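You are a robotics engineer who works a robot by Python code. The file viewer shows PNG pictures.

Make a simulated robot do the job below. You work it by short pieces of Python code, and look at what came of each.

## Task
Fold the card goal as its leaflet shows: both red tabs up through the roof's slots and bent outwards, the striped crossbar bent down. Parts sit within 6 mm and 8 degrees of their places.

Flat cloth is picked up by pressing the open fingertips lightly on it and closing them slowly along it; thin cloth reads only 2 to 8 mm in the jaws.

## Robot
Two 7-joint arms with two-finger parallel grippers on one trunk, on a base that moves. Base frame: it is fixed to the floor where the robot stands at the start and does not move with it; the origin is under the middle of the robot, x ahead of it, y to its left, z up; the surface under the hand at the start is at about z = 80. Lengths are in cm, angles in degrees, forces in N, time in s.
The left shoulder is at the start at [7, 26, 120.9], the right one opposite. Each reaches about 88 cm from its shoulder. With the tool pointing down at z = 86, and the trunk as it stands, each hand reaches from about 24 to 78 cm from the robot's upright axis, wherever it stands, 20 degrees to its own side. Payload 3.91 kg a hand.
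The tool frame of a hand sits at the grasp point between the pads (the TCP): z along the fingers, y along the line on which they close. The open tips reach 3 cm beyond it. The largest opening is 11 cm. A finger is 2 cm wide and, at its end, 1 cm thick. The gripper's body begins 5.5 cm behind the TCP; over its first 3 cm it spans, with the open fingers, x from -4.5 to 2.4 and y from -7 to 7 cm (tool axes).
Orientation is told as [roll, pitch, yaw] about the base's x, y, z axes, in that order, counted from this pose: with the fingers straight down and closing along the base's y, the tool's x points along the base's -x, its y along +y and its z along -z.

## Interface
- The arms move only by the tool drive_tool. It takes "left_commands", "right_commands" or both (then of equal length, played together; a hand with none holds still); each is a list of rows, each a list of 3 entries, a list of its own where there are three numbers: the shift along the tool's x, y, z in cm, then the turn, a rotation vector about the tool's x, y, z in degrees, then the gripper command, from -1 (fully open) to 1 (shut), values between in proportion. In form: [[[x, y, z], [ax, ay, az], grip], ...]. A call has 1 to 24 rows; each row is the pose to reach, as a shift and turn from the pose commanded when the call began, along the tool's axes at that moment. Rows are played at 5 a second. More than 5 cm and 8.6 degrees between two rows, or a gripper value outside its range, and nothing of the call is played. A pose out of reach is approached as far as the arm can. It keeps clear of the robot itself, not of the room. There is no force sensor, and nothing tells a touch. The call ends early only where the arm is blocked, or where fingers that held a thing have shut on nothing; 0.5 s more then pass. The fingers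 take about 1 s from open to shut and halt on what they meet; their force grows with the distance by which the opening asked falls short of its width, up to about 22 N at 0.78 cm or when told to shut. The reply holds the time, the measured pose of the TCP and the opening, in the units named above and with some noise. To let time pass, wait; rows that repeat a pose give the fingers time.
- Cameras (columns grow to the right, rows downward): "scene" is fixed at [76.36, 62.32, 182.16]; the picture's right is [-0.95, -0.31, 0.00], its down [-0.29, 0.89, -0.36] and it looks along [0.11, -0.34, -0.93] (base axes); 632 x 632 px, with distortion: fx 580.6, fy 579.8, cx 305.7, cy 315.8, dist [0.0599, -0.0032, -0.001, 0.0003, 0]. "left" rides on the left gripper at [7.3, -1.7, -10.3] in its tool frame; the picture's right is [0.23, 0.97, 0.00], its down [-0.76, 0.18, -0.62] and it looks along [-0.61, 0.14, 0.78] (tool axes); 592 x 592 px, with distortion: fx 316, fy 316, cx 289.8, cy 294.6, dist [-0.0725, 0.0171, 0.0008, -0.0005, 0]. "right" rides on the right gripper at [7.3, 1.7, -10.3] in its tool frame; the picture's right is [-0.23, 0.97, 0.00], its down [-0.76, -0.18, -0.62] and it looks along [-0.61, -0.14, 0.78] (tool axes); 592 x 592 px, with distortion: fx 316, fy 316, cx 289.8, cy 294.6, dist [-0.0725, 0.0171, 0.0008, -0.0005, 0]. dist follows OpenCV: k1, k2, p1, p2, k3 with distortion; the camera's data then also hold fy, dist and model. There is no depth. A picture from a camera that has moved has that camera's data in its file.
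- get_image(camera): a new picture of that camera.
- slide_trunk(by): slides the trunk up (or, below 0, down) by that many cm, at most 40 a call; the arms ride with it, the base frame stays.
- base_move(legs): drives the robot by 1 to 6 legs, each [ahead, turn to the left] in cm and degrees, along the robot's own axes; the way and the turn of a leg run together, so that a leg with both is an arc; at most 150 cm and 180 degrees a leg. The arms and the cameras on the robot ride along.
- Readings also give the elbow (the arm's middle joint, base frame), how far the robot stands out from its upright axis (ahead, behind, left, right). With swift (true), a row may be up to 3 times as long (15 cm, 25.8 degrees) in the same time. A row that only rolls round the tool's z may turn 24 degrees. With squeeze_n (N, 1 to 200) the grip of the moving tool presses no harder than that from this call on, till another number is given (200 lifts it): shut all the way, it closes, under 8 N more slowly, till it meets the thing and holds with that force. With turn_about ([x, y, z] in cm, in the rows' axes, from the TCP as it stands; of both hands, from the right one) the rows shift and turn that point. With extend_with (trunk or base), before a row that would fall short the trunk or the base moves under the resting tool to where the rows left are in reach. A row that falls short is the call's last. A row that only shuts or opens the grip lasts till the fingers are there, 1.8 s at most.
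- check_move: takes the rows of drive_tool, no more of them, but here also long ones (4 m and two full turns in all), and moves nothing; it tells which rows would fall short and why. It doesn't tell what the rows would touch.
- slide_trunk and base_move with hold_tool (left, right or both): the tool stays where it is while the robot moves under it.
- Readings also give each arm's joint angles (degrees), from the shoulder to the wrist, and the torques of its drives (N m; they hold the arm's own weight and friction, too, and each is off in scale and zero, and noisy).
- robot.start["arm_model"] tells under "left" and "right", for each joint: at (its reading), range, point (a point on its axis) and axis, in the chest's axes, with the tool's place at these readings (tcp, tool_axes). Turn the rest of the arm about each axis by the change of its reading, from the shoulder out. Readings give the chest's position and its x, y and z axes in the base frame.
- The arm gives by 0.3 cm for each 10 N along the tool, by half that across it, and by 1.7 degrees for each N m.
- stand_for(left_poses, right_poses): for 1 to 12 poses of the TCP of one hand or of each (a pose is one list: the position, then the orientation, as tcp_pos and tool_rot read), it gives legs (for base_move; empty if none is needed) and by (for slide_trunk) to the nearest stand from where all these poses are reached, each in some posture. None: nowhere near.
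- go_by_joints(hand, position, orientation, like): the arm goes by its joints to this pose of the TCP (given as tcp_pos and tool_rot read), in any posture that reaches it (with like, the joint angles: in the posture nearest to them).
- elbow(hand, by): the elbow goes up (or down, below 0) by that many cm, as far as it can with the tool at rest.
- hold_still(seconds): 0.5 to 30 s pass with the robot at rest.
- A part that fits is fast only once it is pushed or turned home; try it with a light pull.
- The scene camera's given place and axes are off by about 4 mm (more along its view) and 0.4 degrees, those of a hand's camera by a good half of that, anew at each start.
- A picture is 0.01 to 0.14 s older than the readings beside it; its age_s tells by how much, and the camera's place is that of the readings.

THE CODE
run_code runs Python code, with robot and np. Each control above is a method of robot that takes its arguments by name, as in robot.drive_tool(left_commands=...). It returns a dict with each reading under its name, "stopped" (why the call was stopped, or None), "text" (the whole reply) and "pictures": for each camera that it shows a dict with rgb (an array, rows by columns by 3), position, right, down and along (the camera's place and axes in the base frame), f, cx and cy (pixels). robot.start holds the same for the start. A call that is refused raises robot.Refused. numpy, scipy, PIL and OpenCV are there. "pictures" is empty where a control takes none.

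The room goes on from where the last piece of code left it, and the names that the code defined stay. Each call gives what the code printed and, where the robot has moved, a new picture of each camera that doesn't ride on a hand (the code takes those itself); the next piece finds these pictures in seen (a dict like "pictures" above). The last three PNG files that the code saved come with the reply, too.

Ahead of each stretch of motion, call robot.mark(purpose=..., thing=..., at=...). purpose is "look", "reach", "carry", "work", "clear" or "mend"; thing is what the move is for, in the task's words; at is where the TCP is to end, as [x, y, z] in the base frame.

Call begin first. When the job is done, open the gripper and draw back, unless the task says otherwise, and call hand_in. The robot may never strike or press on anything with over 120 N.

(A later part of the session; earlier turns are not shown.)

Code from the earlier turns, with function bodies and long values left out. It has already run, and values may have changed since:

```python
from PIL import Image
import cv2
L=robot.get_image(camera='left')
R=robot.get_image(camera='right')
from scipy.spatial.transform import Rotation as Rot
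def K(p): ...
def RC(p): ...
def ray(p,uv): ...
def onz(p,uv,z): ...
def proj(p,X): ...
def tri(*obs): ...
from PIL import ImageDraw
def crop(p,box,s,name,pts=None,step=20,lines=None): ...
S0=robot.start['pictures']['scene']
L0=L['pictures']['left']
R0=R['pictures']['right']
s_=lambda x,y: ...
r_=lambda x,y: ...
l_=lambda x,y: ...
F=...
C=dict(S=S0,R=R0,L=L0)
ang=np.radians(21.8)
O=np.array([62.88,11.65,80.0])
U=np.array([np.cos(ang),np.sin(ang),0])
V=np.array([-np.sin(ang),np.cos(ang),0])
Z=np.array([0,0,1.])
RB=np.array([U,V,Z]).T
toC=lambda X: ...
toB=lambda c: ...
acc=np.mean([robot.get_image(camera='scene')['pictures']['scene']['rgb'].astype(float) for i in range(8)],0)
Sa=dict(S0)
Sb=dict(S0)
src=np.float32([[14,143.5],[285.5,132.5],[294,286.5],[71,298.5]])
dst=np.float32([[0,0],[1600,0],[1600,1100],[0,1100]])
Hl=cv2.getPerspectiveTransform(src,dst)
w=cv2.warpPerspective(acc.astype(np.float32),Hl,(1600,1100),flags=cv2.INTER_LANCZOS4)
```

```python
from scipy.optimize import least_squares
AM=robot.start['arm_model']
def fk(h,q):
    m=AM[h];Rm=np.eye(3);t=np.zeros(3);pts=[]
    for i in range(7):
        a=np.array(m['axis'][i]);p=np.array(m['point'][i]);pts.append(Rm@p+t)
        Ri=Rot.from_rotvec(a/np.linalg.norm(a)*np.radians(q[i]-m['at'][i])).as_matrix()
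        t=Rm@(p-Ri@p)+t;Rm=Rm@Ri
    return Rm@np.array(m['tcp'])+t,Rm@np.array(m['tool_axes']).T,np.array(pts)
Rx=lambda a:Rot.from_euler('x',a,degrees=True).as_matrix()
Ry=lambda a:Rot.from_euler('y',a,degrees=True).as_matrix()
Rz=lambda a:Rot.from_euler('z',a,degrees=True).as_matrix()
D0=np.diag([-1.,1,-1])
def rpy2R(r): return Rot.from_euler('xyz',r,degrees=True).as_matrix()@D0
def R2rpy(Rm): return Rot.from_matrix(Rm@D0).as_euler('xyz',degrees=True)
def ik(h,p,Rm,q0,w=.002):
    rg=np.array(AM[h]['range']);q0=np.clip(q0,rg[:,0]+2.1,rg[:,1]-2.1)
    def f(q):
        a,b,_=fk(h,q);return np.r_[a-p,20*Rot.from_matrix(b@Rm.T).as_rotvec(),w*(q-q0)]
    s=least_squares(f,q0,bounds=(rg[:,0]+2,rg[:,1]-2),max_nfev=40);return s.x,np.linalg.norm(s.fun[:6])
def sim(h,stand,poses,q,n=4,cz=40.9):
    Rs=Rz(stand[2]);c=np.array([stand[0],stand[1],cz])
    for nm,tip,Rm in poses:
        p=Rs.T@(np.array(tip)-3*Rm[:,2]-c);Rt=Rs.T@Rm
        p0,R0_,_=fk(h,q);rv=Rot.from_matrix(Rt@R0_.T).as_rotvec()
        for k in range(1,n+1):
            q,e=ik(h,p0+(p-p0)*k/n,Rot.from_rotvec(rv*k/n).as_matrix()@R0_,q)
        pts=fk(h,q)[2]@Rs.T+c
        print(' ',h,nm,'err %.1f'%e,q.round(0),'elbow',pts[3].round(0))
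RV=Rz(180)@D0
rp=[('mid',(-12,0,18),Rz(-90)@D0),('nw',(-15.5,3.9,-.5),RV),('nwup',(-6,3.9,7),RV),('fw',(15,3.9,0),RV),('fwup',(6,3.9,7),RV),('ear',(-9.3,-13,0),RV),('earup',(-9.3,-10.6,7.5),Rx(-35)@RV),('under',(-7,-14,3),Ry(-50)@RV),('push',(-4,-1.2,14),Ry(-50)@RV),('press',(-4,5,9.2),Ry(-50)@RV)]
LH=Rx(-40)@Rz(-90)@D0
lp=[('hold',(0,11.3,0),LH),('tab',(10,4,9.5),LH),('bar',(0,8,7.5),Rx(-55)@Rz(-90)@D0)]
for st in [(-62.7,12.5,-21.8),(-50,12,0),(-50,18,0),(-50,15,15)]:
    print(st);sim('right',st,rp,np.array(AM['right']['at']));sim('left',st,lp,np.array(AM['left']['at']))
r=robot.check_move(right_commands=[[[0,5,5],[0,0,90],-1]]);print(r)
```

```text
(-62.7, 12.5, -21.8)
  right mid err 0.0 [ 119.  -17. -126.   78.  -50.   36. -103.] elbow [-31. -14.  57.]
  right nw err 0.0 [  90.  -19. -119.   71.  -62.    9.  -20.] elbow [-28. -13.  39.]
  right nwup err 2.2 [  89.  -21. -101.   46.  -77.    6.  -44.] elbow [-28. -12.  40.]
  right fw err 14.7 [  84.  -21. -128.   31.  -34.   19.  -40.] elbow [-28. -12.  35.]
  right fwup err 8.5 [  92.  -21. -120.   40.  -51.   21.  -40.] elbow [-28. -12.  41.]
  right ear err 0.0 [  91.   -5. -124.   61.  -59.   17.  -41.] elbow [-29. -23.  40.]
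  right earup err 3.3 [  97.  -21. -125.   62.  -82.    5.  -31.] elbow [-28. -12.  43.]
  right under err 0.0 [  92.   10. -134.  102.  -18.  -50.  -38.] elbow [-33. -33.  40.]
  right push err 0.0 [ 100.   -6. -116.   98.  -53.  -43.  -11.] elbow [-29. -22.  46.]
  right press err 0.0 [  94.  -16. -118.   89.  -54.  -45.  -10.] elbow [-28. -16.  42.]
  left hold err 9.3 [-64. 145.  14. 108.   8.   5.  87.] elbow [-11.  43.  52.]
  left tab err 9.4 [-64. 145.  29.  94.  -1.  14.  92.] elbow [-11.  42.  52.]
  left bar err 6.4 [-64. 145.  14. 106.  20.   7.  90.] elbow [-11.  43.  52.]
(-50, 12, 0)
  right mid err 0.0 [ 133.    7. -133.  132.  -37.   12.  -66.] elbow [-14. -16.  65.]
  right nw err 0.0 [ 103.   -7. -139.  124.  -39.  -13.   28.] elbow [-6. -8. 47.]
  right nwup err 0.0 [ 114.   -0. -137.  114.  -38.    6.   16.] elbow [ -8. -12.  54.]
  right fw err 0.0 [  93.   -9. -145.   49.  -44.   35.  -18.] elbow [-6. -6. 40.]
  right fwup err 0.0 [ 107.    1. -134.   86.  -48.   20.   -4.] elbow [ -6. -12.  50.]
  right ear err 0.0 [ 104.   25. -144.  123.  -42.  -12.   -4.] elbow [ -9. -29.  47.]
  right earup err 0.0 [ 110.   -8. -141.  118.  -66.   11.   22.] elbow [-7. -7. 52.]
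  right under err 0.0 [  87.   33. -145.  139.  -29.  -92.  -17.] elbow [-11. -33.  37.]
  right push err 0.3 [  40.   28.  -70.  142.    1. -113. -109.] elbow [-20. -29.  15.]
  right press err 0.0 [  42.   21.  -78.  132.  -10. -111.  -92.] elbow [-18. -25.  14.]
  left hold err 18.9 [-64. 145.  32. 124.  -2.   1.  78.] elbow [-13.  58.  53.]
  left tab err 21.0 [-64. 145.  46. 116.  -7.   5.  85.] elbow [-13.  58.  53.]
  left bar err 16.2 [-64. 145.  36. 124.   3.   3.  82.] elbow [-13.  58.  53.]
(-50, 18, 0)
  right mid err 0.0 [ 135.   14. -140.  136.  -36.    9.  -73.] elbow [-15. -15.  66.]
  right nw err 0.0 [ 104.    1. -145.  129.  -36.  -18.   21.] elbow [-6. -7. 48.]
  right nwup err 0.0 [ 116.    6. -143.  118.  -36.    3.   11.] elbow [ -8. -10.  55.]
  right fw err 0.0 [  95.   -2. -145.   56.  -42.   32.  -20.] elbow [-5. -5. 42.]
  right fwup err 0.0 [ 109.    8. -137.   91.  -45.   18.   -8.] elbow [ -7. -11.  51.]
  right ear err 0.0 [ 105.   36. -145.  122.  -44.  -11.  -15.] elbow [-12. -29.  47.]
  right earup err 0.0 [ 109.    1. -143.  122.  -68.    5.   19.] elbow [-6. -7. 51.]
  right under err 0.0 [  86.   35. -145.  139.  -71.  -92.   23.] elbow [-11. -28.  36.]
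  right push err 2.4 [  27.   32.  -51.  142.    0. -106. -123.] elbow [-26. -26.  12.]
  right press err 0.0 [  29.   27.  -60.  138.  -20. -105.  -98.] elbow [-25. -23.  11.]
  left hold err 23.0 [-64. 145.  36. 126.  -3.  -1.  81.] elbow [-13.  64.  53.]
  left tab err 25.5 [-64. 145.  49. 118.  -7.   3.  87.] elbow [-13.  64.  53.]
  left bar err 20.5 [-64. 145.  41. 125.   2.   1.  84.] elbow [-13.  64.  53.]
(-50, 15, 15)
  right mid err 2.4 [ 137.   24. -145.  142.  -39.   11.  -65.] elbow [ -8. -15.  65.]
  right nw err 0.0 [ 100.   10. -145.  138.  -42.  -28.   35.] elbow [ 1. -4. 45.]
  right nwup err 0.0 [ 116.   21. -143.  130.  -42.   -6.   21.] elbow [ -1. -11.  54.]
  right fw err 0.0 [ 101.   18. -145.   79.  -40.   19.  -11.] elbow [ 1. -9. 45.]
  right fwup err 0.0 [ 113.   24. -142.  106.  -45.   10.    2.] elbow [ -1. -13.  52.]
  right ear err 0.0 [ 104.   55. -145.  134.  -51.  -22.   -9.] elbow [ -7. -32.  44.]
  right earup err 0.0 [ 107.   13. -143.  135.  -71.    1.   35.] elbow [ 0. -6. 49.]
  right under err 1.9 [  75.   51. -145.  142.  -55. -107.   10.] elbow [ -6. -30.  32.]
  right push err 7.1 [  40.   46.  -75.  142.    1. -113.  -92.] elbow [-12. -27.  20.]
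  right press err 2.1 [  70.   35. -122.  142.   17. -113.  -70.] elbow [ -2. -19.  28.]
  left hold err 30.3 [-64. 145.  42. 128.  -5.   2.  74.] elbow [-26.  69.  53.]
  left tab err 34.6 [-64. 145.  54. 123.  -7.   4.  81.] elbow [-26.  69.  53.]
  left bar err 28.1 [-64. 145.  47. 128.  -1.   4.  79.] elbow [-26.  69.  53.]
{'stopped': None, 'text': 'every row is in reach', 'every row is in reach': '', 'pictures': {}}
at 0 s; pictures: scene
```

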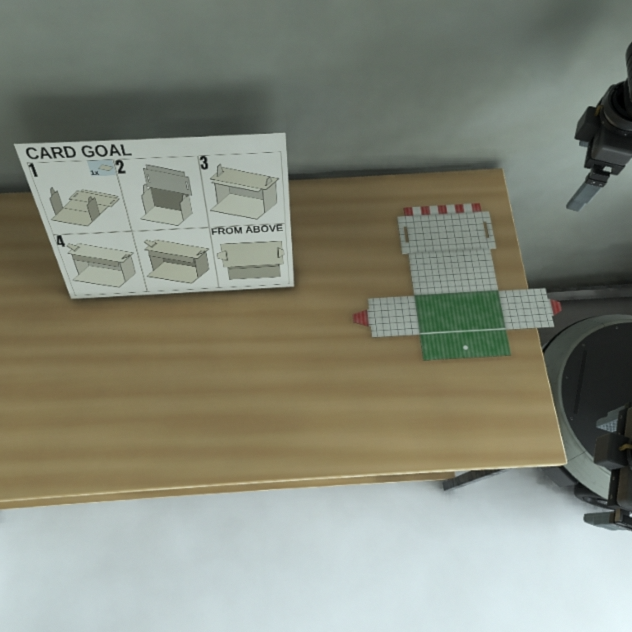

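```python
dl=-16;Rm_=Rz(dl);tm=np.array([-2.3,7.4,0])-Rm_@np.array([0,6.4,0])
mv=lambda L_:[(n,Rm_@np.array(p)+tm,Rm_@R_) for n,p,R_ in L_]
rp=[('mid',(-12,0,18),Rz(-90)@D0),('nw0',(-15.5,3.9,-.5),RV)]+mv([('nw',(-15.5,3.9,-.5),RV),('nwup',(-6,3.9,7),RV),('fw',(14.5,3.9,0),RV),('fwup',(6,3.9,7),RV),('pre',(-11,-12,-2),Ry(-35)@RV),('under',(-7,-12,-2),Ry(-40)@RV),('push',(-6,-1.2,14),Rx(15)@Ry(-35)@RV),('press',(-3,5,9.2),Ry(-20)@RV)])
lp=mv([('hold',(0,11.3,0),LH),('tab',(10,4,9.5),LH),('bar',(0,8,7.5),Rx(-60)@Rz(-90)@D0)])
for st,cz in [((-50,22,0),40.9),((-50,22,-10),40.9),((-48,27,-15),40.9),((-46,32,-20),40.9),((-48,27,-15),48)]:
    print(st,cz);sim('right',st,rp,np.array(AM['right']['at']),cz=cz);sim('left',st,lp,np.array([100,30,-110,100,-20,20,60.]),cz=cz)
```

```text
(-50, 22, 0) 40.9
  right mid err 0.0 [ 137.   19. -145.  138.  -37.    8.  -80.] elbow [-16. -15.  66.]
  right nw0 err 0.0 [ 103.   10. -145.  131.  -39.  -20.   15.] elbow [-6. -9. 47.]
  right nw err 0.0 [ 102.   -1. -141.  132.  -41.  -21.   43.] elbow [-5. -2. 46.]
  right nwup err 0.0 [ 115.   10. -139.  124.  -40.   -1.   29.] elbow [-8. -8. 55.]
  right fw err 0.0 [ 100.   10. -145.   75.  -39.   21.   -3.] elbow [-6. -9. 45.]
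  right fwup err 0.0 [ 112.   14. -140.  101.  -43.   13.    9.] elbow [ -8. -11.  52.]
  right pre err 0.9 [  69.   43. -143.  142.    1.  -96.  -42.] elbow [-17. -29.  28.]
  right under err 0.0 [  73.   44. -142.  140.   -4.  -95.  -38.] elbow [-16. -29.  30.]
  right push err 6.6 [   9.    9.  -21.  142.    1. -113. -136.] elbow [-34.  -9.   4.]
  right press err 5.1 [   5.  -21.    4.  135.  -45. -113. -136.] elbow [-37.   9.   6.]
  left hold err 0.0 [  83.    6. -118.   80.  -25.   17.   64.] elbow [-6. 49. 35.]
  left tab err 0.0 [  90.  -12. -117.   51.  -30.   38.   69.] elbow [-7. 37. 39.]
  left bar err 0.0 [  79.   12. -110.   83.  -15.   24.   64.] elbow [-6. 53. 33.]
(-50, 22, -10) 40.9
  right mid err 0.0 [ 133.   11. -137.  128.  -38.   14.  -84.] elbow [-20. -15.  65.]
  right nw0 err 0.0 [ 103.    1. -141.  123.  -39.  -12.   10.] elbow [-11. -10.  47.]
  right nw err 0.0 [ 102.   -7. -136.  124.  -42.  -13.   36.] elbow [-10.  -5.  46.]
  right nwup err 0.0 [ 113.    1. -134.  115.  -42.    5.   23.] elbow [-12.  -9.  54.]
  right fw err 0.0 [  96.   -5. -145.   58.  -41.   31.   -9.] elbow [-10.  -6.  42.]
  right fwup err 0.0 [ 109.    2. -136.   89.  -45.   19.    4.] elbow [-11. -10.  51.]
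  right pre err 2.7 [  84.    9. -145.  138.  -82.  -66.   59.] elbow [-12. -15.  35.]
  right under err 2.3 [  84.   10. -145.  133.  -82.  -70.   55.] elbow [-12. -16.  35.]
  right push err 2.5 [ 124.   -6. -145.  142.  -40.  -44.   49.] elbow [-15.  -5.  60.]
  right press err 0.0 [ 121.  -12. -141.  122.  -39.  -13.   37.] elbow [-14.  -1.  58.]
  left hold err 0.0 [  83.   19. -118.   92.  -23.    9.   67.] elbow [-1. 50. 35.]
  left tab err 0.0 [  91.    5. -114.   69.  -29.   26.   72.] elbow [-1. 40. 40.]
  left bar err 0.0 [  79.   26. -110.   95.  -12.   17.   65.] elbow [-2. 54. 33.]
(-48, 27, -15) 40.9
  right mid err 0.0 [ 133.   13. -140.  128.  -37.   14.  -92.] elbow [-22. -14.  65.]
  right nw0 err 0.0 [ 104.    4. -143.  124.  -38.  -13.    2.] elbow [-12. -10.  48.]
  right nw err 0.0 [ 102.   -5. -139.  126.  -41.  -16.   29.] elbow [-11.  -5.  47.]
  right nwup err 0.0 [ 114.    2. -136.  116.  -40.    4.   17.] elbow [-13.  -8.  54.]
  right fw err 0.0 [  95.   -6. -145.   58.  -41.   31.  -14.] elbow [-10.  -4.  42.]
  right fwup err 0.0 [ 109.    2. -136.   90.  -45.   19.   -2.] elbow [-12.  -9.  51.]
  right pre err 0.0 [  76.   42. -145.  138.   19.  -83.  -71.] elbow [-28. -30.  31.]
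  right under err 0.0 [  79.   40. -143.  134.    4.  -80.  -55.] elbow [-26. -30.  33.]
  right push err 2.9 [  15.   10.  -32.  142.   18. -113. -154.] elbow [-38.  -8.   5.]
  right press err 4.2 [  17.    3.  -35.  127.    1. -113. -145.] elbow [-35.  -4.   5.]
  left hold err 0.0 [  82.   20. -117.   95.  -23.    2.   71.] elbow [ 3. 51. 35.]
  left tab err 0.0 [  91.    6. -113.   73.  -29.   20.   77.] elbow [ 2. 42. 40.]
  left bar err 0.0 [  78.   26. -110.   99.  -11.    9.   68.] elbow [ 2. 55. 32.]
(-46, 32, -20) 40.9
  right mid err 0.0 [ 133.   15. -142.  127.  -37.   15. -101.] elbow [-24. -12.  65.]
  right nw0 err 0.0 [ 104.    7. -144.  124.  -37.  -13.   -7.] elbow [-14. -10.  48.]
  right nw err 0.0 [ 102.   -1. -140.  128.  -40.  -17.   21.] elbow [-12.  -5.  47.]
  right nwup err 0.0 [ 114.    4. -137.  117.  -40.    4.   10.] elbow [-15.  -8.  54.]
  right fw err 0.0 [  95.   -6. -145.   56.  -42.   32.  -20.] elbow [-11.  -2.  42.]
  right fwup err 0.0 [ 108.    3. -136.   89.  -45.   19.   -8.] elbow [-14.  -7.  51.]
  right pre err 0.0 [  72.   52. -124.  136.  -29.  -72.  -45.] elbow [-36. -29.  31.]
  right under err 0.0 [  58.   57. -110.  131.   -0.  -70.  -82.] elbow [-41. -30.  28.]
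  right push err 2.0 [ 120.   20. -145.  142.  -29.  -45.    7.] elbow [-22. -17.  57.]
  right press err 0.0 [ 120.   -4. -142.  125.  -38.  -19.   22.] elbow [-15.  -2.  57.]
  left hold err 0.0 [  81.   19. -116.   97.  -22.   -4.   76.] elbow [ 7. 51. 34.]
  left tab err 0.0 [  91.    7. -112.   75.  -30.   15.   81.] elbow [ 6. 43. 40.]
  left bar err 0.0 [  77.   25. -109.  101.   -9.    1.   70.] elbow [ 6. 55. 32.]
(-48, 27, -15) 48
  right mid err 0.0 [ 123.   10. -143.  127.  -36.    4.  -93.] elbow [-18. -13.  66.]
  right nw0 err 0.0 [  92.    5. -143.  115.  -39.  -18.   -4.] elbow [-12. -11.  47.]
  right nw err 0.0 [  90.   -2. -139.  117.  -44.  -21.   22.] elbow [-11.  -6.  45.]
  right nwup err 0.0 [ 102.    3. -135.  110.  -44.   -3.   12.] elbow [-12.  -9.  53.]
  right fw err 0.0 [  84.   -8. -145.   45.  -42.   30.  -20.] elbow [-11.  -3.  42.]
  right fwup err 0.0 [  99.    2. -135.   84.  -46.   13.   -6.] elbow [-11.  -9.  51.]
  right pre err 0.1 [  73.   17. -145.  126.  -71.  -79.   34.] elbow [-17. -18.  35.]
  right under err 0.7 [  72.   14. -145.  120.  -82.  -81.   46.] elbow [-16. -16.  34.]
  right push err 0.0 [ 104.    6. -142.  142.  -55.  -63.   43.] elbow [-12. -11.  55.]
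  right press err 0.0 [ 103.   -2. -134.  118.  -53.  -25.   25.] elbow [-11.  -6.  54.]
  left hold err 0.0 [  74.   17. -119.   86.  -19.    4.   65.] elbow [ 2. 49. 37.]
  left tab err 0.0 [  83.    4. -115.   66.  -27.   20.   71.] elbow [ 2. 40. 42.]
  left bar err 0.0 [  70.   23. -112.   90.   -7.   12.   61.] elbow [ 1. 54. 35.]
at 0 s; pictures: none, as the robot has not moved
```

```python
rp=[('mid',(-12,0,18),Rz(-90)@D0),('nw0',(-15.5,3.9,-.5),RV)]+mv([('nw',(-15.5,3.9,-.5),RV),('nwup',(-6,3.9,7),RV),('fw',(15,3.9,0),RV),('fwup',(6,3.9,7),RV),('over',(-4,-8,14),Ry(-10)@RV),('pre',(-11,-14,1),Ry(-25)@RV),('under',(-8.5,-14,-4),Ry(-25)@RV),('half',(-8,-11,6),Ry(-25)@RV),('push',(-6,-1.2,14),Ry(-15)@RV),('press',(-2,5,9.2),RV)])
for st,cz in [((-52,24,-8),40.9),((-51,26,-12),40.9),((-49,29,-15),40.9)]:
    print(st,cz);sim('right',st,rp,np.array(AM['right']['at']),cz=cz);sim('left',st,lp,np.array([100,30,-110,100,-20,20,60.]),cz=cz)
print([toC(onz(S0,uv,0)) for uv in [(631,631),(631,540),(400,631)]],[toC(onz(L0,uv,0)) for uv in [(591,0),(591,230),(300,0)]])
```

```text
(-52, 24, -8) 40.9
  right mid err 0.0 [ 133.   15. -141.  127.  -38.   15.  -89.] elbow [-21. -15.  64.]
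  right nw0 err 0.0 [ 104.    7. -142.  122.  -39.  -12.    5.] elbow [-12. -10.  47.]
  right nw err 0.0 [ 102.   -1. -138.  123.  -42.  -13.   31.] elbow [-11.  -5.  46.]
  right nwup err 0.0 [ 113.    6. -136.  114.  -42.    6.   19.] elbow [-13.  -9.  54.]
  right fw err 0.0 [  93.   -3. -145.   51.  -43.   34.  -15.] elbow [-11.  -4.  41.]
  right fwup err 0.0 [ 107.    6. -135.   87.  -48.   20.   -1.] elbow [-13. -10.  50.]
  right over err 0.0 [ 124.   25. -137.  130.  -50.   -4.   12.] elbow [-20. -21.  59.]
  right pre err 0.2 [  95.   23. -145.  142.  -63.  -57.   32.] elbow [-15. -21.  42.]
  right under err 0.0 [  88.   32. -140.  131.  -52.  -57.    8.] elbow [-19. -26.  37.]
  right half err 0.3 [ 108.   18. -145.  142.  -56.  -45.   31.] elbow [-15. -18.  50.]
  right push err 0.0 [ 122.   12. -131.  132.  -52.  -10.   28.] elbow [-17. -13.  59.]
  right press err 0.0 [ 112.    7. -131.  105.  -48.   12.   12.] elbow [-14. -10.  53.]
  left hold err 0.0 [  83.   13. -118.   83.  -24.   15.   66.] elbow [-4. 49. 35.]
  left tab err 0.0 [  90.   -4. -116.   55.  -29.   34.   70.] elbow [-5. 38. 40.]
  left bar err 0.0 [  79.   19. -109.   86.  -14.   21.   65.] elbow [-5. 53. 33.]
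(-51, 26, -12) 40.9
  right mid err 0.0 [ 132.   14. -140.  125.  -38.   16.  -92.] elbow [-23. -14.  64.]
  right nw0 err 0.0 [ 103.    6. -141.  121.  -40.  -11.    1.] elbow [-13. -11.  47.]
  right nw err 0.0 [ 102.   -1. -137.  123.  -43.  -13.   28.] elbow [-12.  -6.  46.]
  right nwup err 0.0 [ 112.    4. -135.  113.  -43.    6.   16.] elbow [-15.  -9.  53.]
  right fw err 0.0 [  92.   -6. -145.   47.  -45.   36.  -19.] elbow [-12.  -3.  40.]
  right fwup err 0.0 [ 106.    4. -134.   84.  -49.   20.   -5.] elbow [-14.  -9.  50.]
  right over err 0.0 [ 122.   24. -135.  127.  -51.   -3.    8.] elbow [-22. -21.  58.]
  right pre err 0.0 [  97.   26. -145.  140.  -55.  -56.   18.] elbow [-19. -23.  43.]
  right under err 0.0 [  89.   33. -141.  129.  -45.  -55.   -3.] elbow [-21. -26.  38.]
  right half err 0.0 [ 107.   21. -142.  141.  -57.  -45.   24.] elbow [-18. -20.  49.]
  right push err 0.0 [ 120.   13. -129.  131.  -54.   -9.   24.] elbow [-18. -14.  58.]
  right press err 0.0 [ 111.    6. -129.  104.  -51.   12.    9.] elbow [-15. -10.  53.]
  left hold err 0.0 [  83.   16. -117.   87.  -23.   10.   69.] elbow [-1. 50. 35.]
  left tab err 0.0 [  90.    1. -114.   62.  -30.   29.   73.] elbow [-2. 40. 40.]
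  left bar err 0.0 [  78.   23. -109.   91.  -12.   16.   67.] elbow [-2. 54. 33.]
(-49, 29, -15) 40.9
  right mid err 0.0 [ 133.   15. -142.  126.  -38.   15.  -96.] elbow [-23. -13.  64.]
  right nw0 err 0.0 [ 104.    7. -143.  123.  -38.  -12.   -3.] elbow [-14. -11.  48.]
  right nw err 0.0 [ 102.   -0. -139.  125.  -42.  -15.   25.] elbow [-12.  -5.  47.]
  right nwup err 0.0 [ 113.    5. -136.  115.  -41.    5.   13.] elbow [-15.  -8.  54.]
  right fw err 0.0 [  93.   -5. -145.   50.  -44.   35.  -20.] elbow [-11.  -3.  40.]
  right fwup err 0.0 [ 107.    5. -135.   87.  -47.   19.   -6.] elbow [-14.  -8.  50.]
  right over err 0.0 [ 123.   26. -137.  128.  -49.   -3.    3.] elbow [-23. -20.  58.]
  right pre err 0.0 [  98.   34. -145.  139.  -48.  -56.    1.] elbow [-23. -25.  43.]
  right under err 0.0 [  90.   38. -141.  129.  -38.  -54.  -16.] elbow [-25. -27.  38.]
  right half err 0.0 [ 108.   26. -144.  141.  -52.  -45.   13.] elbow [-20. -21.  49.]
  right push err 0.0 [ 122.   14. -132.  133.  -51.  -11.   20.] elbow [-19. -13.  59.]
  right press err 0.0 [ 112.    7. -131.  106.  -48.   12.    7.] elbow [-15.  -9.  53.]
  left hold err 0.0 [  82.   17. -117.   91.  -23.    5.   72.] elbow [ 2. 51. 34.]
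  left tab err 0.0 [  90.    2. -113.   66.  -30.   24.   76.] elbow [ 1. 41. 40.]
  left bar err 0.0 [  78.   23. -109.   95.  -11.   10.   68.] elbow [ 1. 55. 32.]
[array([-55.1 ,  69.67, -80.  ]), array([-61.61,  47.34, -80.  ]), array([  7.06,  66.73, -80.  ])] [array([-14.16, 125.7 , -80.  ]), array([ 64.73, 158.46, -80.  ]), array([-25.31,  42.09, -80.  ])]
at 0 s; pictures: none, as the robot has not moved
```

```python
dl=-20;Rm_=Rz(dl);tm=np.array([-2.3,7.4,0])-Rm_@np.array([0,6.4,0])
RS=Rx(90)@Ry(-90)@D0
print(RS)
def roofpose(th,ph,r=9.4,u=-4.6,H=8.8):
    p=np.array([u,0,0])+Rx(-th)@np.array([0,-H,0])+Rx(-th-ph)@np.array([0,-r,0]);return p,Rx(-th-ph)@RS
rp=[('pre',(-18,3.9,8),Ry(-20)@D0),('nw0',(-15.5,3.9,-.5),Ry(-10)@D0)]+mv([('nw',(-15.5,3.9,-.5),Ry(-10)@D0),('nwup',(-6,3.9,7),Ry(-10)@D0),('over',(2,3.9,14),Ry(-20)@D0),('fw',(15,3.9,0),D0),('fwup',(6,3.9,7),Ry(-20)@D0),('over',(-2,-3,15),Ry(-45)@D0),('pre',)+roofpose(0,0,u=-11),('g',)+roofpose(0,0),('45',)+roofpose(45,0),('90',)+roofpose(90,0),('135',)+roofpose(90,45),('180',)+roofpose(90,90)])
lp=mv([('hold',(0,11.3,0),LH),('tab',(10,4,9.5),Rx(-20)@Rz(-90)@D0),('tabN',(-9,4,9.5),Ry(15)@Rx(-20)@Rz(-90)@D0),('bar',(0,8,7.5),Rx(-60)@Rz(-90)@D0)])
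for st,cz in [((-52,20,-5),52),((-50,26,-12),52),((-47,32,-20),52),((-47,30,-15),57)]:
    print(st,cz);sim('right',st,rp,np.array([15,5,-25,100,0,-90,-20.]),cz=cz);sim('left',st,lp,np.array([80,30,-100,100,-20,20,60.]),cz=cz)
```

```text
[[-0.  0.  1.]
 [ 1.  0.  0.]
 [-0.  1. -0.]]
(-52, 20, -5) 52
  right pre err 0.0 [   1.   18.  -43.  133.    1. -106.   40.] elbow [-45. -16.  15.]
  right nw0 err 0.0 [  -1.    8.  -33.  114.    7. -100.   22.] elbow [-46. -10.  14.]
  right nw err 0.0 [   7.   10.  -54.  111.    9. -104.   60.] elbow [-41. -11.  15.]
  right nwup err 0.3 [  12.    1.  -34.  111.    0. -113.   48.] elbow [-37.  -6.  16.]
  right over err 0.6 [  23.    3.  -33.  111.    0. -113.   47.] elbow [-30.  -8.  18.]
  right fw err 0.0 [ 42.  -7.  -8.  46.  -2. -88.  28.] elbow [-20.  -4.  26.]
  right fwup err 0.0 [  22.    3.  -32.   97.    1. -100.   45.] elbow [-31.  -9.  18.]
  right over err 0.0 [  28.   29.  -62.  131.  -18. -109.   94.] elbow [-31. -24.  22.]
  right pre err 0.0 [-16.  21. -61.  82.  82.  11. 123.] elbow [-57. -17.  17.]
  right g err 0.0 [-10.  22. -58.  80.  77.   6. 124.] elbow [-53. -18.  16.]
  right 45 err 0.0 [ -8.  24. -65. 113.  82.  -2.  48.] elbow [-52. -19.  17.]
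  right 90 err 0.0 [ -2.   5. -67. 113.  82.  -2. -17.] elbow [-48.  -7.  14.]
  right 135 err 0.0 [  0.  -4. -67.  96.  82.  -0. -55.] elbow [-45.  -1.  14.]
  right 180 err 0.0 [  2.  -9. -66.  74.  82.   3. -83.] elbow [-44.   2.  15.]
  left hold err 0.0 [  70.    7. -118.   61.  -26.   25.   48.] elbow [-8. 44. 37.]
  left tab err 0.4 [  85.  -21. -140.   37.  -28.   41.   72.] elbow [-10.  27.  47.]
  left tabN err 0.0 [  92.   -8. -129.   83.  -33.   24.   85.] elbow [-6. 34. 51.]
  left bar err 0.0 [  72.   11. -123.   67.   -1.   36.   60.] elbow [-7. 47. 39.]
(-50, 26, -12) 52
  right pre err 0.0 [  -5.   14.  -33.  134.    5. -104.   20.] elbow [-51.  -8.  15.]
  right nw0 err 0.0 [ -3.   6. -27. 115.   8. -99.   8.] elbow [-49.  -4.  14.]
  right nw err 0.0 [   4.   12.  -50.  114.    9. -102.   50.] elbow [-45.  -7.  15.]
  right nwup err 0.1 [  11.    1.  -31.  112.    1. -113.   38.] elbow [-39.  -2.  15.]
  right over err 0.1 [  22.    2.  -31.  111.   -0. -113.   38.] elbow [-32.  -4.  18.]
  right fw err 0.0 [ 44.  -9.  -9.  41.  -2. -86.  23.] elbow [-20.  -1.  27.]
  right fwup err 0.0 [ 22.   2. -29.  96.   1. -98.  36.] elbow [-32.  -4.  18.]
  right over err 0.0 [  25.   31.  -57.  131.  -18. -101.   86.] elbow [-37. -21.  22.]
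  right pre err 0.0 [-10.  29. -69.  81.  82.   6. 129.] elbow [-57. -15.  18.]
  right g err 0.0 [ -4.  29. -67.  78.  76.   3. 130.] elbow [-53. -16.  17.]
  right 45 err 0.0 [ -1.  33. -73. 113.  82.  -7.  55.] elbow [-52. -19.  19.]
  right 90 err 0.0 [  2.  13. -72. 116.  82.  -8. -13.] elbow [-48.  -7.  15.]
  right 135 err 0.0 [  3.   4. -73. 102.  82.  -5. -53.] elbow [-46.  -1.  14.]
  right 180 err 0.0 [  4.  -1. -74.  81.  82.  -3. -82.] elbow [-44.   2.  14.]
  left hold err 0.0 [  68.   11. -115.   68.  -25.   16.   52.] elbow [-3. 47. 37.]
  left tab err 0.0 [  82.  -20. -128.   34.  -43.   34.   64.] elbow [-7. 28. 45.]
  left tabN err 0.0 [  84.   -4. -114.   82.  -48.   15.   83.] elbow [-3. 37. 47.]
  left bar err 0.0 [  66.   17. -109.   73.  -13.   26.   53.] elbow [-3. 51. 36.]
(-47, 32, -20) 52
  right pre err 0.0 [  -8.    7.  -22.  134.    9. -103.   -5.] elbow [-53.   3.  14.]
  right nw0 err 0.0 [ -4.   3. -21. 114.   9. -99.  -7.] elbow [-50.   4.  14.]
  right nw err 0.0 [   1.   12.  -45.  116.   10. -101.   36.] elbow [-49.  -1.  15.]
  right nwup err 0.0 [  13.    4.  -35.  112.   11. -113.   24.] elbow [-39.   1.  16.]
  right over err 0.0 [  23.    3.  -34.  111.   10. -112.   24.] elbow [-33.  -1.  18.]
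  right fw err 0.0 [ 47. -12. -10.  35.   4. -83.  11.] elbow [-19.   3.  29.]
  right fwup err 0.0 [ 21.   0. -30.  96.   8. -97.  21.] elbow [-34.   1.  18.]
  right over err 0.0 [ 24.  34. -56. 131.  -9. -92.  71.] elbow [-42. -18.  23.]
  right pre err 0.0 [-24.  22. -27.  87.  37.  24. 116.] elbow [-65.  -3.  18.]
  right g err 0.0 [-16.  21. -27.  83.  34.  21. 116.] elbow [-60.  -4.  17.]
  right 45 err 0.0 [-18.  27. -36. 114.  42.  -2.  57.] elbow [-62.  -7.  18.]
  right 90 err 0.0 [-13.  11. -47. 120.  48.  -7. -11.] elbow [-57.   2.  15.]
  right 135 err 0.0 [-10.   4. -54. 109.  54.  -1. -56.] elbow [-54.   6.  14.]
  right 180 err 0.0 [ -6.   2. -59.  91.  59.   5. -89.] elbow [-51.   7.  14.]
  left hold err 0.0 [  66.   15. -112.   76.  -23.    5.   58.] elbow [ 3. 49. 36.]
  left tab err 0.0 [  82.  -14. -119.   42.  -47.   23.   67.] elbow [-2. 31. 46.]
  left tabN err 0.0 [  80.   -2. -109.   84.  -52.    8.   89.] elbow [ 2. 37. 45.]
  left bar err 0.0 [  63.   21. -105.   81.  -12.   14.   55.] elbow [ 2. 53. 35.]
(-47, 30, -15) 57
  right pre err 0.0 [-14.  13. -26. 129.  11. -92.   3.] elbow [-55.  -2.  20.]
  right nw0 err 0.0 [ -9.   4. -21. 109.  11. -89.  -5.] elbow [-50.   2.  19.]
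  right nw err 0.0 [ -0.  15. -52. 110.  22. -92.  36.] elbow [-47.  -5.  20.]
  right nwup err 0.0 [   9.    8.  -40.  109.   21. -105.   24.] elbow [-40.  -3.  20.]
  right over err 0.0 [  19.    9.  -39.  110.   20. -105.   25.] elbow [-34.  -5.  22.]
  right fw err 0.0 [ 43.  -9.  -8.  33.   7. -77.  10.] elbow [-18.   2.  32.]
  right fwup err 0.0 [ 17.   4. -32.  94.  16. -90.  20.] elbow [-34.  -1.  22.]
  right over err 0.0 [ 48.  41. -95. 128.  -8. -90. 106.] elbow [-31. -25.  36.]
  right pre err 0.0 [ -8.  26. -70.  60.  82.  10. 146.] elbow [-54.  -9.  22.]
  right g err 0.0 [ -2.  25. -69.  58.  76.   8. 147.] elbow [-51. -10.  22.]
  right 45 err 0.0 [  1.  36. -78. 101.  82.  -5.  70.] elbow [-51. -16.  25.]
  right 90 err 0.0 [  2.  20. -76. 109.  82.  -6.   1.] elbow [-48.  -7.  20.]
  right 135 err 0.0 [  3.  10. -77.  96.  82.  -4. -41.] elbow [-46.  -1.  19.]
  right 180 err 0.0 [  4.   2. -78.  72.  82.  -1. -70.] elbow [-44.   4.  19.]
  left hold err 0.0 [  62.    8. -115.   62.  -21.   13.   52.] elbow [-1. 47. 38.]
  left tab err 0.4 [  78.  -21. -136.   35.  -32.   32.   75.] elbow [-5. 30. 48.]
  left tabN err 0.0 [  82.  -10. -125.   78.  -36.   15.   90.] elbow [-1. 35. 50.]
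  left bar err 0.0 [  64.   11. -121.   69.    2.   23.   60.] elbow [-0. 49. 39.]
at 0 s; pictures: none, as the robot has not moved
```

```python
print([np.linalg.norm(onz(S0,uv,25)[:2]) for uv in [(542,350),(570,324),(610,314)]],toC(onz(L0,(258,68),0)))
def show(r):
    print('t',r['time'],'stopped',r['stopped'],'chest',r['chest position'],'base',r['robot x, y, heading'])
    for h in ('left','right'):
        print(' ',h,r[h+'_tcp_pos'],r[h+'_tool_rot'],'w',r[h+'_width'],'q',r[h+'_joint angles'],'elbow(table)',toC(r[h+'_elbow']),'tau',r[h+'_joint torques'])
Rl=Rz(1.8)@LH;pl=np.array([50.,13.5,95])-3*Rl[:,2]
ql,e=ik('left',pl-[0,0,132.9],Rl,np.array([75,20,-110,90,-25,5,60.]));print(pl,R2rpy(Rl),ql,e)
robot.mark(purpose='reach',thing='card goal floor',at=pl.tolist())
r=robot.slide_trunk(by=12);show(r)
r=robot.go_by_joints(hand='left',position=pl.tolist(),orientation=R2rpy(Rl).tolist(),like=ql.tolist());show(r);print(r['text'])
```

```text
[np.float64(29.29920613231665), np.float64(27.598713425017085), np.float64(25.53195040469353)] [-10.8   26.83 -80.  ]
[49.94 15.43 97.3 ] [ -0.  -40.  -88.2] [  83.17   42.59 -111.77  103.12  -30.51    9.48   60.55] 0.0002588539833337952
t 2.1 stopped None chest [-0.04, 0.08, 132.89] base [0.26, 0.1, 0.1]
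  left [44.35, 42.97, 120.46] [0.0, 0.1, 0.1] w 11.01 q [-32.0, 131.5, 29.5, 115.1, -65.5, 26.5, 142.9] elbow(table) [-21.8   53.46  73.37] tau [12.2, 7.86, 5.92, -2.82, 0.08, 0.13, 0.23]
  right [52.7, -1.89, 118.96] [-0.1, 0.1, 0.0] w 11.0 q [133.4, -8.5, -139.2, 92.0, -31.9, 41.1, -167.0] elbow(table) [-36.47 -17.63  76.66] tau [19.96, 4.8, 2.87, -5.33, -0.2, 0.05, -0.04]
t 6.5 stopped None chest [0.01, 0.04, 132.83] base [0.26, 0.1, 0.1]
  left [50.02, 15.51, 97.26] [-0.2, -40.1, -88.1] w 11.01 q [83.8, 42.4, -112.7, 103.2, -29.9, 9.8, 60.9] elbow(table) [-10.41  44.56  48.61] tau [15.91, 0.33, 7.38, 1.0, 1.35, 0.29, 0.32]
  right [52.74, -2.0, 119.14] [0.0, 0.1, 0.0] w 11.0 q [133.5, -8.4, -139.2, 92.1, -32.0, 41.2, -167.0] elbow(table) [-36.73 -17.83  76.73] tau [18.94, 4.71, 2.7, -5.05, -0.14, -0.04, -0.02]
time: 6.5
left_tcp_pos: [50.02, 15.51, 97.26]
left_tool_rot: [-0.2, -40.1, -88.1]
left_width: 11.01
left_joint angles: [83.8, 42.4, -112.7, 103.2, -29.9, 9.8, 60.9]
left_joint torques: [15.91, 0.33, 7.38, 1.0, 1.35, 0.29, 0.32]
left_elbow: [36.66, 49.16, 128.61]
right_tcp_pos: [52.74, -2.0, 119.14]
right_tool_rot: [0.0, 0.1, 0.0]
right_width: 11.0
right_joint angles: [133.5, -8.4, -139.2, 92.1, -32.0, 41.2, -167.0]
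right_joint torques: [18.94, 4.71, 2.7, -5.05, -0.14, -0.04, -0.02]
right_elbow: [35.4, -18.54, 156.73]
trunk travel left (down, up): [-83.9, 10.1]
robot x, y, heading: [0.26, 0.1, 0.1]
stands out: [57.7, 28.4, 57.3, 32.5]
chest position: [0.01, 0.04, 132.83]
chest axes: [[1.0, 0.0, -0.0002], [0.0, 1.0, 0.0], [0.0002, 0.0, 1.0]]
at 6 s; pictures: scene
```

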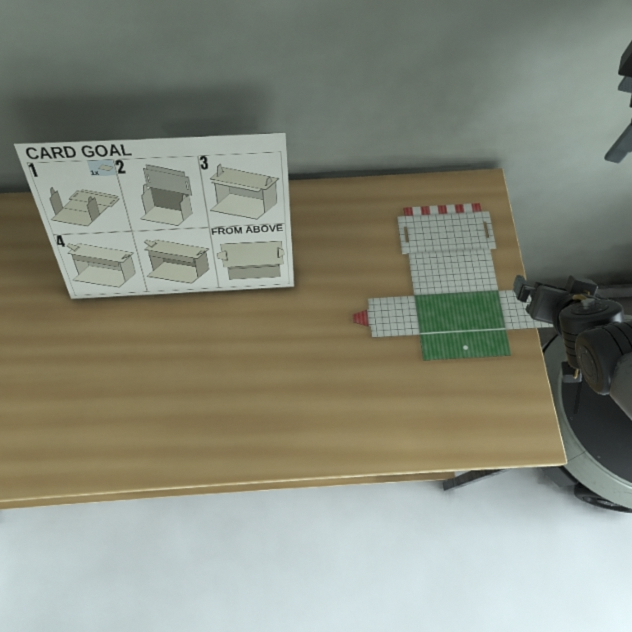

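```python
def pic(c): return robot.get_image(camera=c)['pictures'][c]
L1=pic('left');R1=pic('right')
robot.mark(purpose='reach',thing='card goal',at=[57,41,97])
r=robot.base_move(legs=[[3,80],[20.4,0],[3,-78.3]]);show(r)
L2=pic('left');R2=pic('right')
Image.fromarray(np.vstack([np.hstack([L1['rgb'],R1['rgb']]),np.hstack([L2['rgb'],R2['rgb']])])).save('a.png')
```

```text
t 15.1 stopped None chest [7.71, 23.75, 132.8] base [7.74, 23.81, 1.6]
  left [57.3, 40.33, 97.15] [-0.2, -40.3, -86.7] w 11.01 q [83.6, 42.5, -112.5, 103.2, -29.9, 9.7, 60.8] elbow(table) [ 4.54 65.66 48.2 ] tau [15.64, 1.06, 7.13, 1.66, 1.36, 0.26, 0.29]
  right [60.52, 23.1, 119.08] [-0.2, 0.0, 1.6] w 11.0 q [133.6, -8.4, -139.1, 92.0, -32.0, 41.3, -167.0] elbow(table) [-19.87   2.25  76.78] tau [19.6, 4.2, 2.49, -5.3, -0.25, -0.03, -0.05]
at 15 s; pictures: scene, a.png
```

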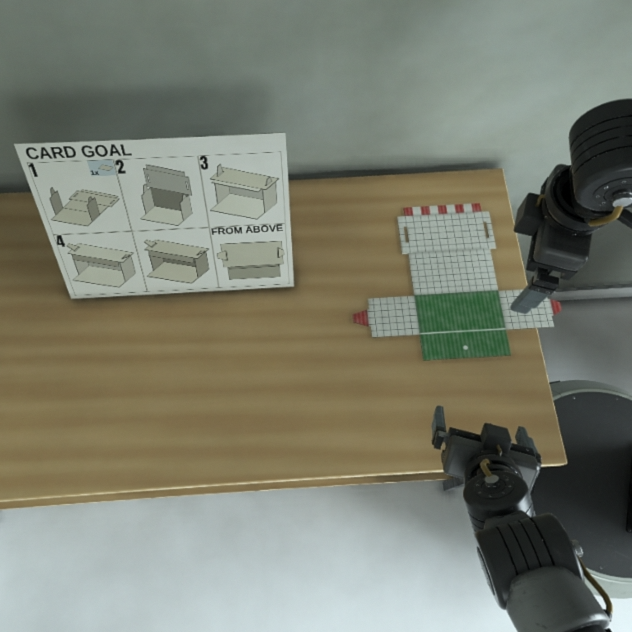

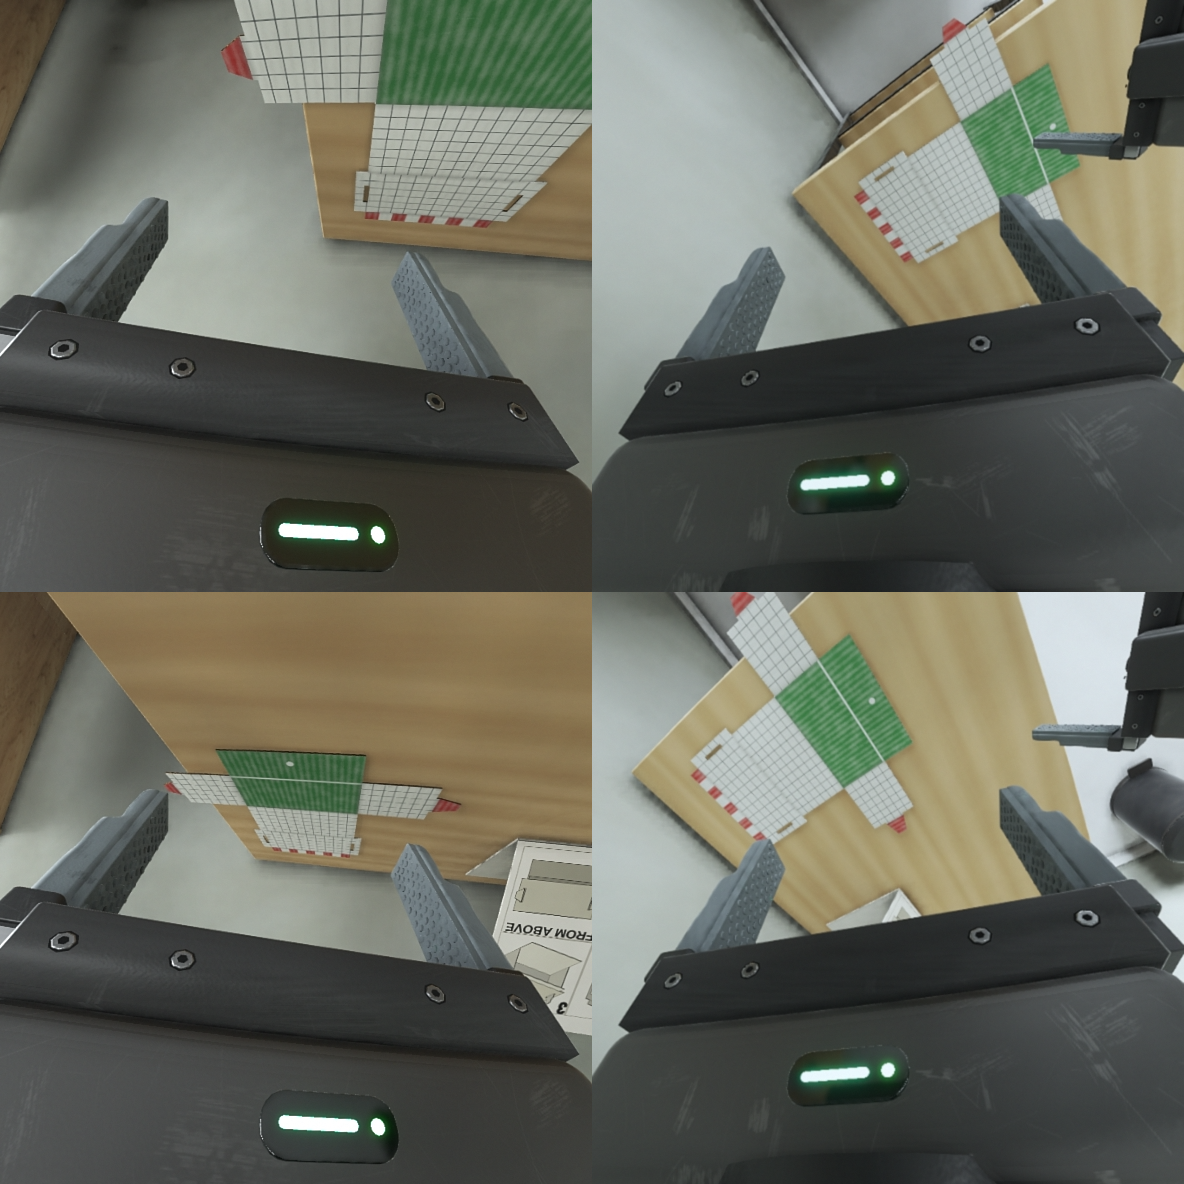

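```python
def avg(c,n=6):
    ps=[pic(c) for i in range(n)];p=dict(ps[0]);p['rgb']=np.mean([q['rgb'] for q in ps],0).round().astype(np.uint8)
    for k in ('position','right','down','along'): p[k]=np.mean([q[k] for q in ps],0)
    p['sd']=np.std([q['position'] for q in ps],0);return p
L2=avg('left');R2=avg('right');print(L2['sd'],R2['sd'])
crop(L2,(150,130,480,290),5,'a.png')
crop(R2,(420,60,592,200),7,'b.png')
crop(L1,(200,0,592,250),4,'c.png')
print([toC(onz(L1,uv,0)) for uv in [(0,148),(0,200)]],toC(onz(L2,(0,238),0)),toC(L1['position']),ray(L1,(30,75))@RB,toC(L2['position']),ray(L2,(40,135))@RB)
```

```text
[0. 0. 0.] [0. 0. 0.]
[array([-232.48, -105.98,  -80.  ]), array([-329.53, -175.86,  -80.  ])] [-460.42 -277.31  -80.  ] [-8.24 20.28 20.51] [-0.74 -0.42 -0.52] [ 7.71 40.83 20.66] [-0.75 -0.51 -0.43]
at 15 s; pictures: a.png, b.png, c.png
```

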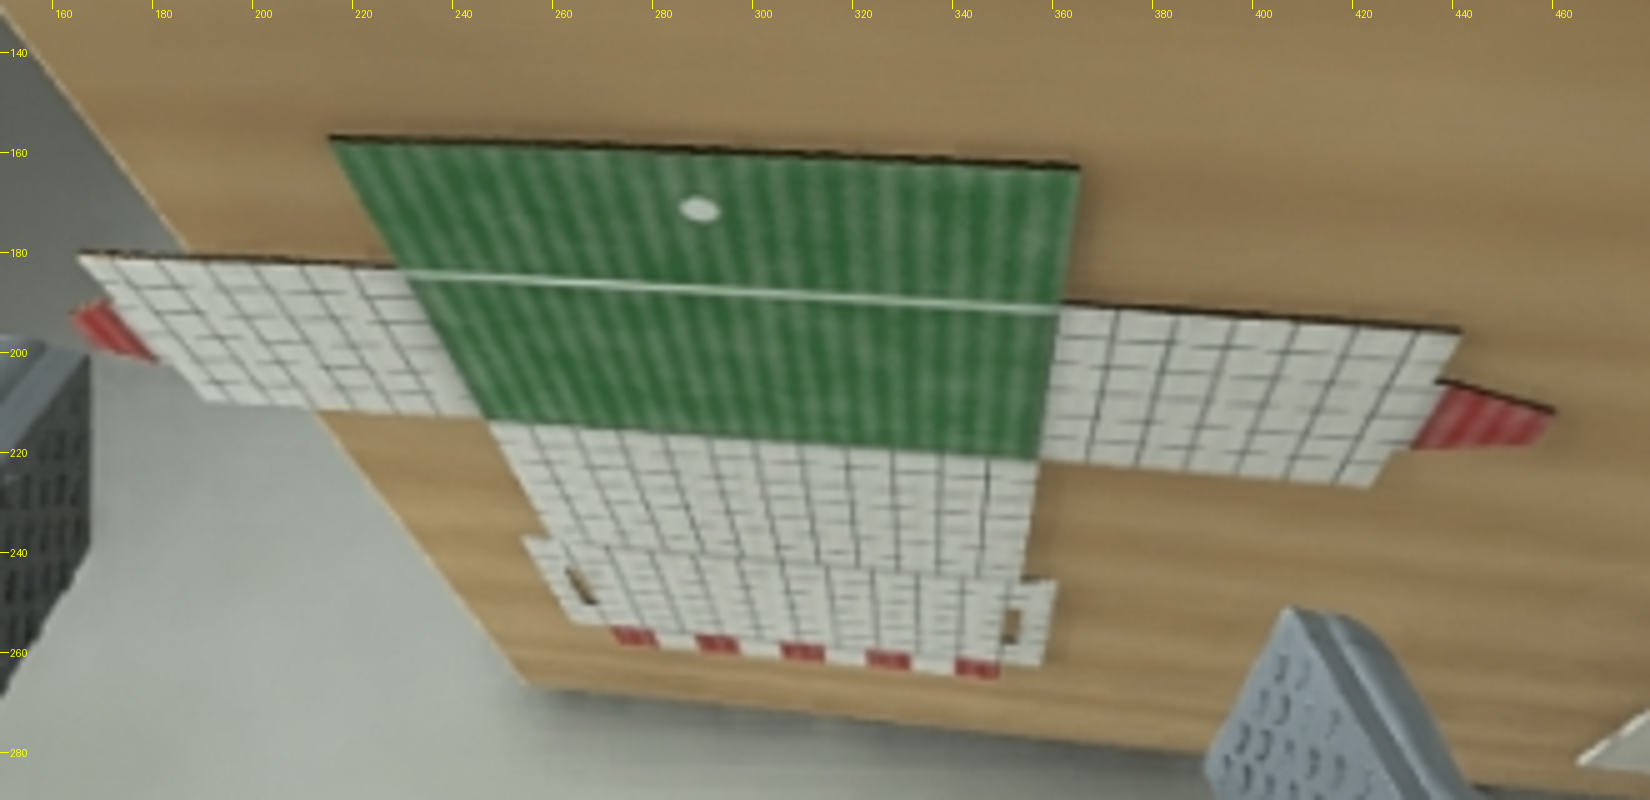

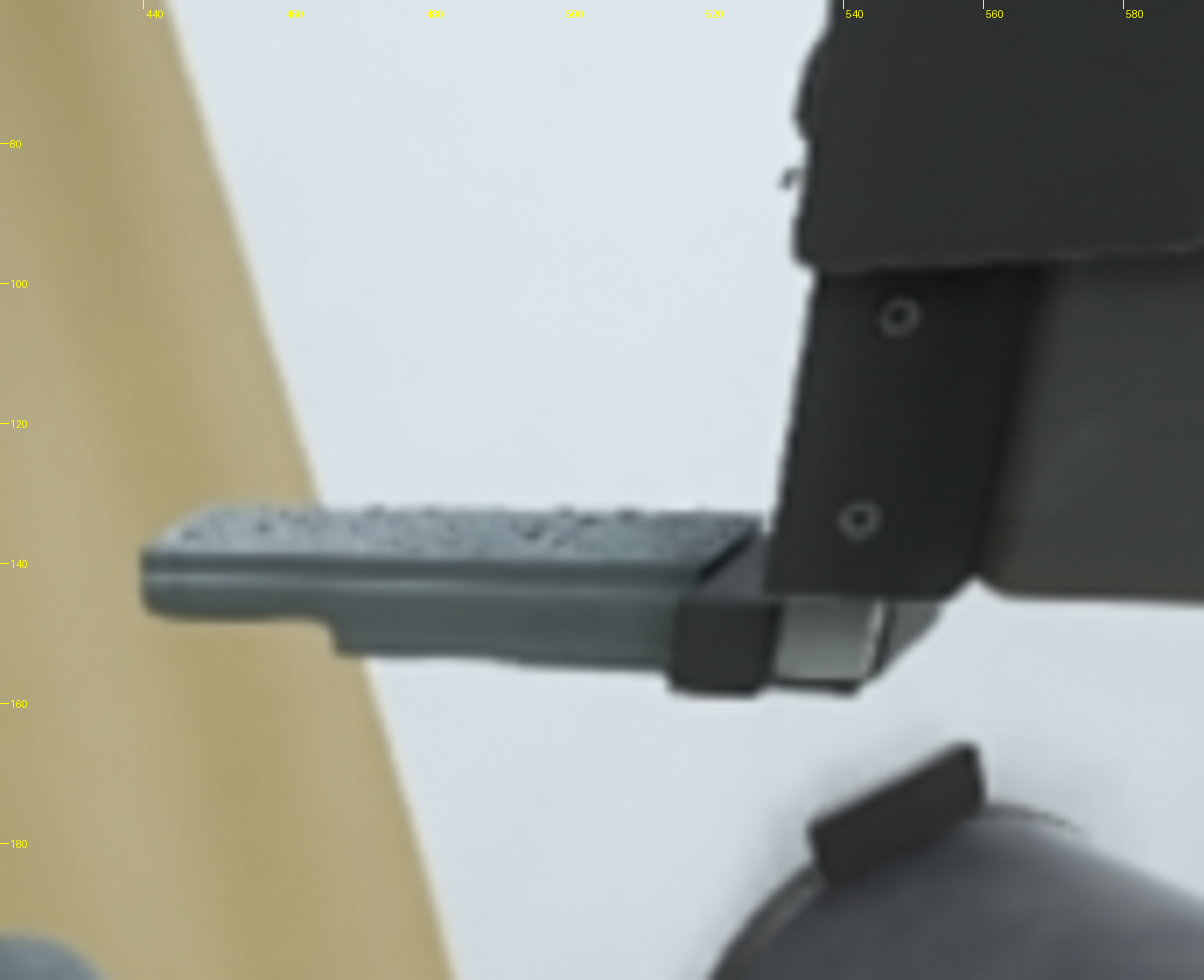

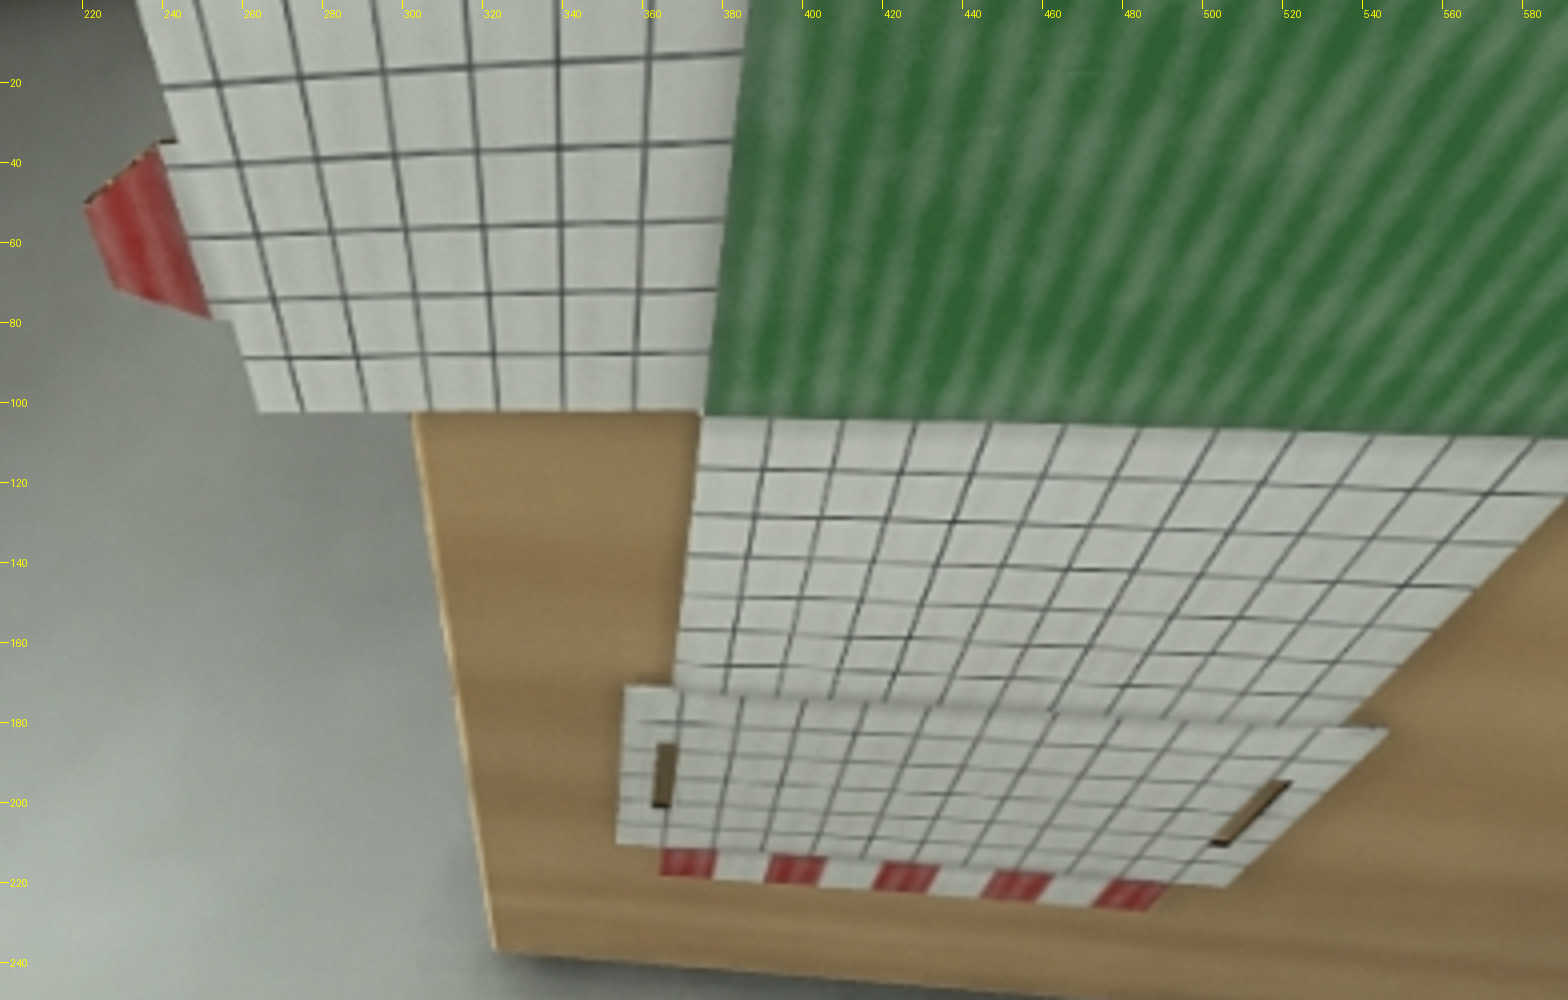

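```python
crop(R2,(80,0,340,270),5,'a.png')
a=Image.new('RGB',(1280,1280))
for i,(p_,b) in enumerate([(L2,(120,185,200,265)),(L2,(375,235,455,315)),(R1,(135,230,215,310)),(R2,(385,180,465,260))]):
    crop(p_,b,8,'t.png',step=10);a.paste(Image.open('t.png'),(640*(i%2),640*(i//2)))
import os;os.remove('t.png');a.save('b.png')
def tcpR(r,h): return np.array(r[h+'_tcp_pos']),rpy2R(r[h+'_tool_rot'])
for h,p_ in (('left',L2),('right',R2)):
    t,Rt=tcpR(r,h);print((p_['position']-t)@Rt,(RC(p_)@Rt).round(4).tolist())
    print(proj(p_,[t+Rt@np.array([x,y,3]) for y in (-5.5,5.5) for x in (1,-1)]))
for h,p_ in (('left',L0),('right',R0)):
    t,Rt=tcpR(robot.start,h);print((p_['position']-t)@Rt,(RC(p_)@Rt).round(4).tolist())
```

```text
[  7.04  -1.76 -10.57] [[0.2266, 0.9741, -0.0012], [-0.7627, 0.1766, -0.6221], [-0.6057, 0.1419, 0.7829]]
[[176.04 193.09]
 [175.32 232.69]
 [405.64 242.62]
 [389.03 275.15]]
[  7.37   1.73 -10.35] [[-0.23, 0.9732, -0.0014], [-0.761, -0.1807, -0.623], [-0.6066, -0.1422, 0.7822]]
[[175.8  250.65]
 [192.48 282.57]
 [405.22 201.11]
 [405.9  240.01]]
[  7.34  -1.72 -10.35] [[0.2254, 0.9743, -0.0017], [-0.7626, 0.1754, -0.6226], [-0.6063, 0.1415, 0.7825]]
[  7.35   1.66 -10.11] [[-0.227, 0.9739, 0.0002], [-0.7607, -0.1772, -0.6245], [-0.6082, -0.142, 0.781]]
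at 15 s; pictures: a.png, b.png
```

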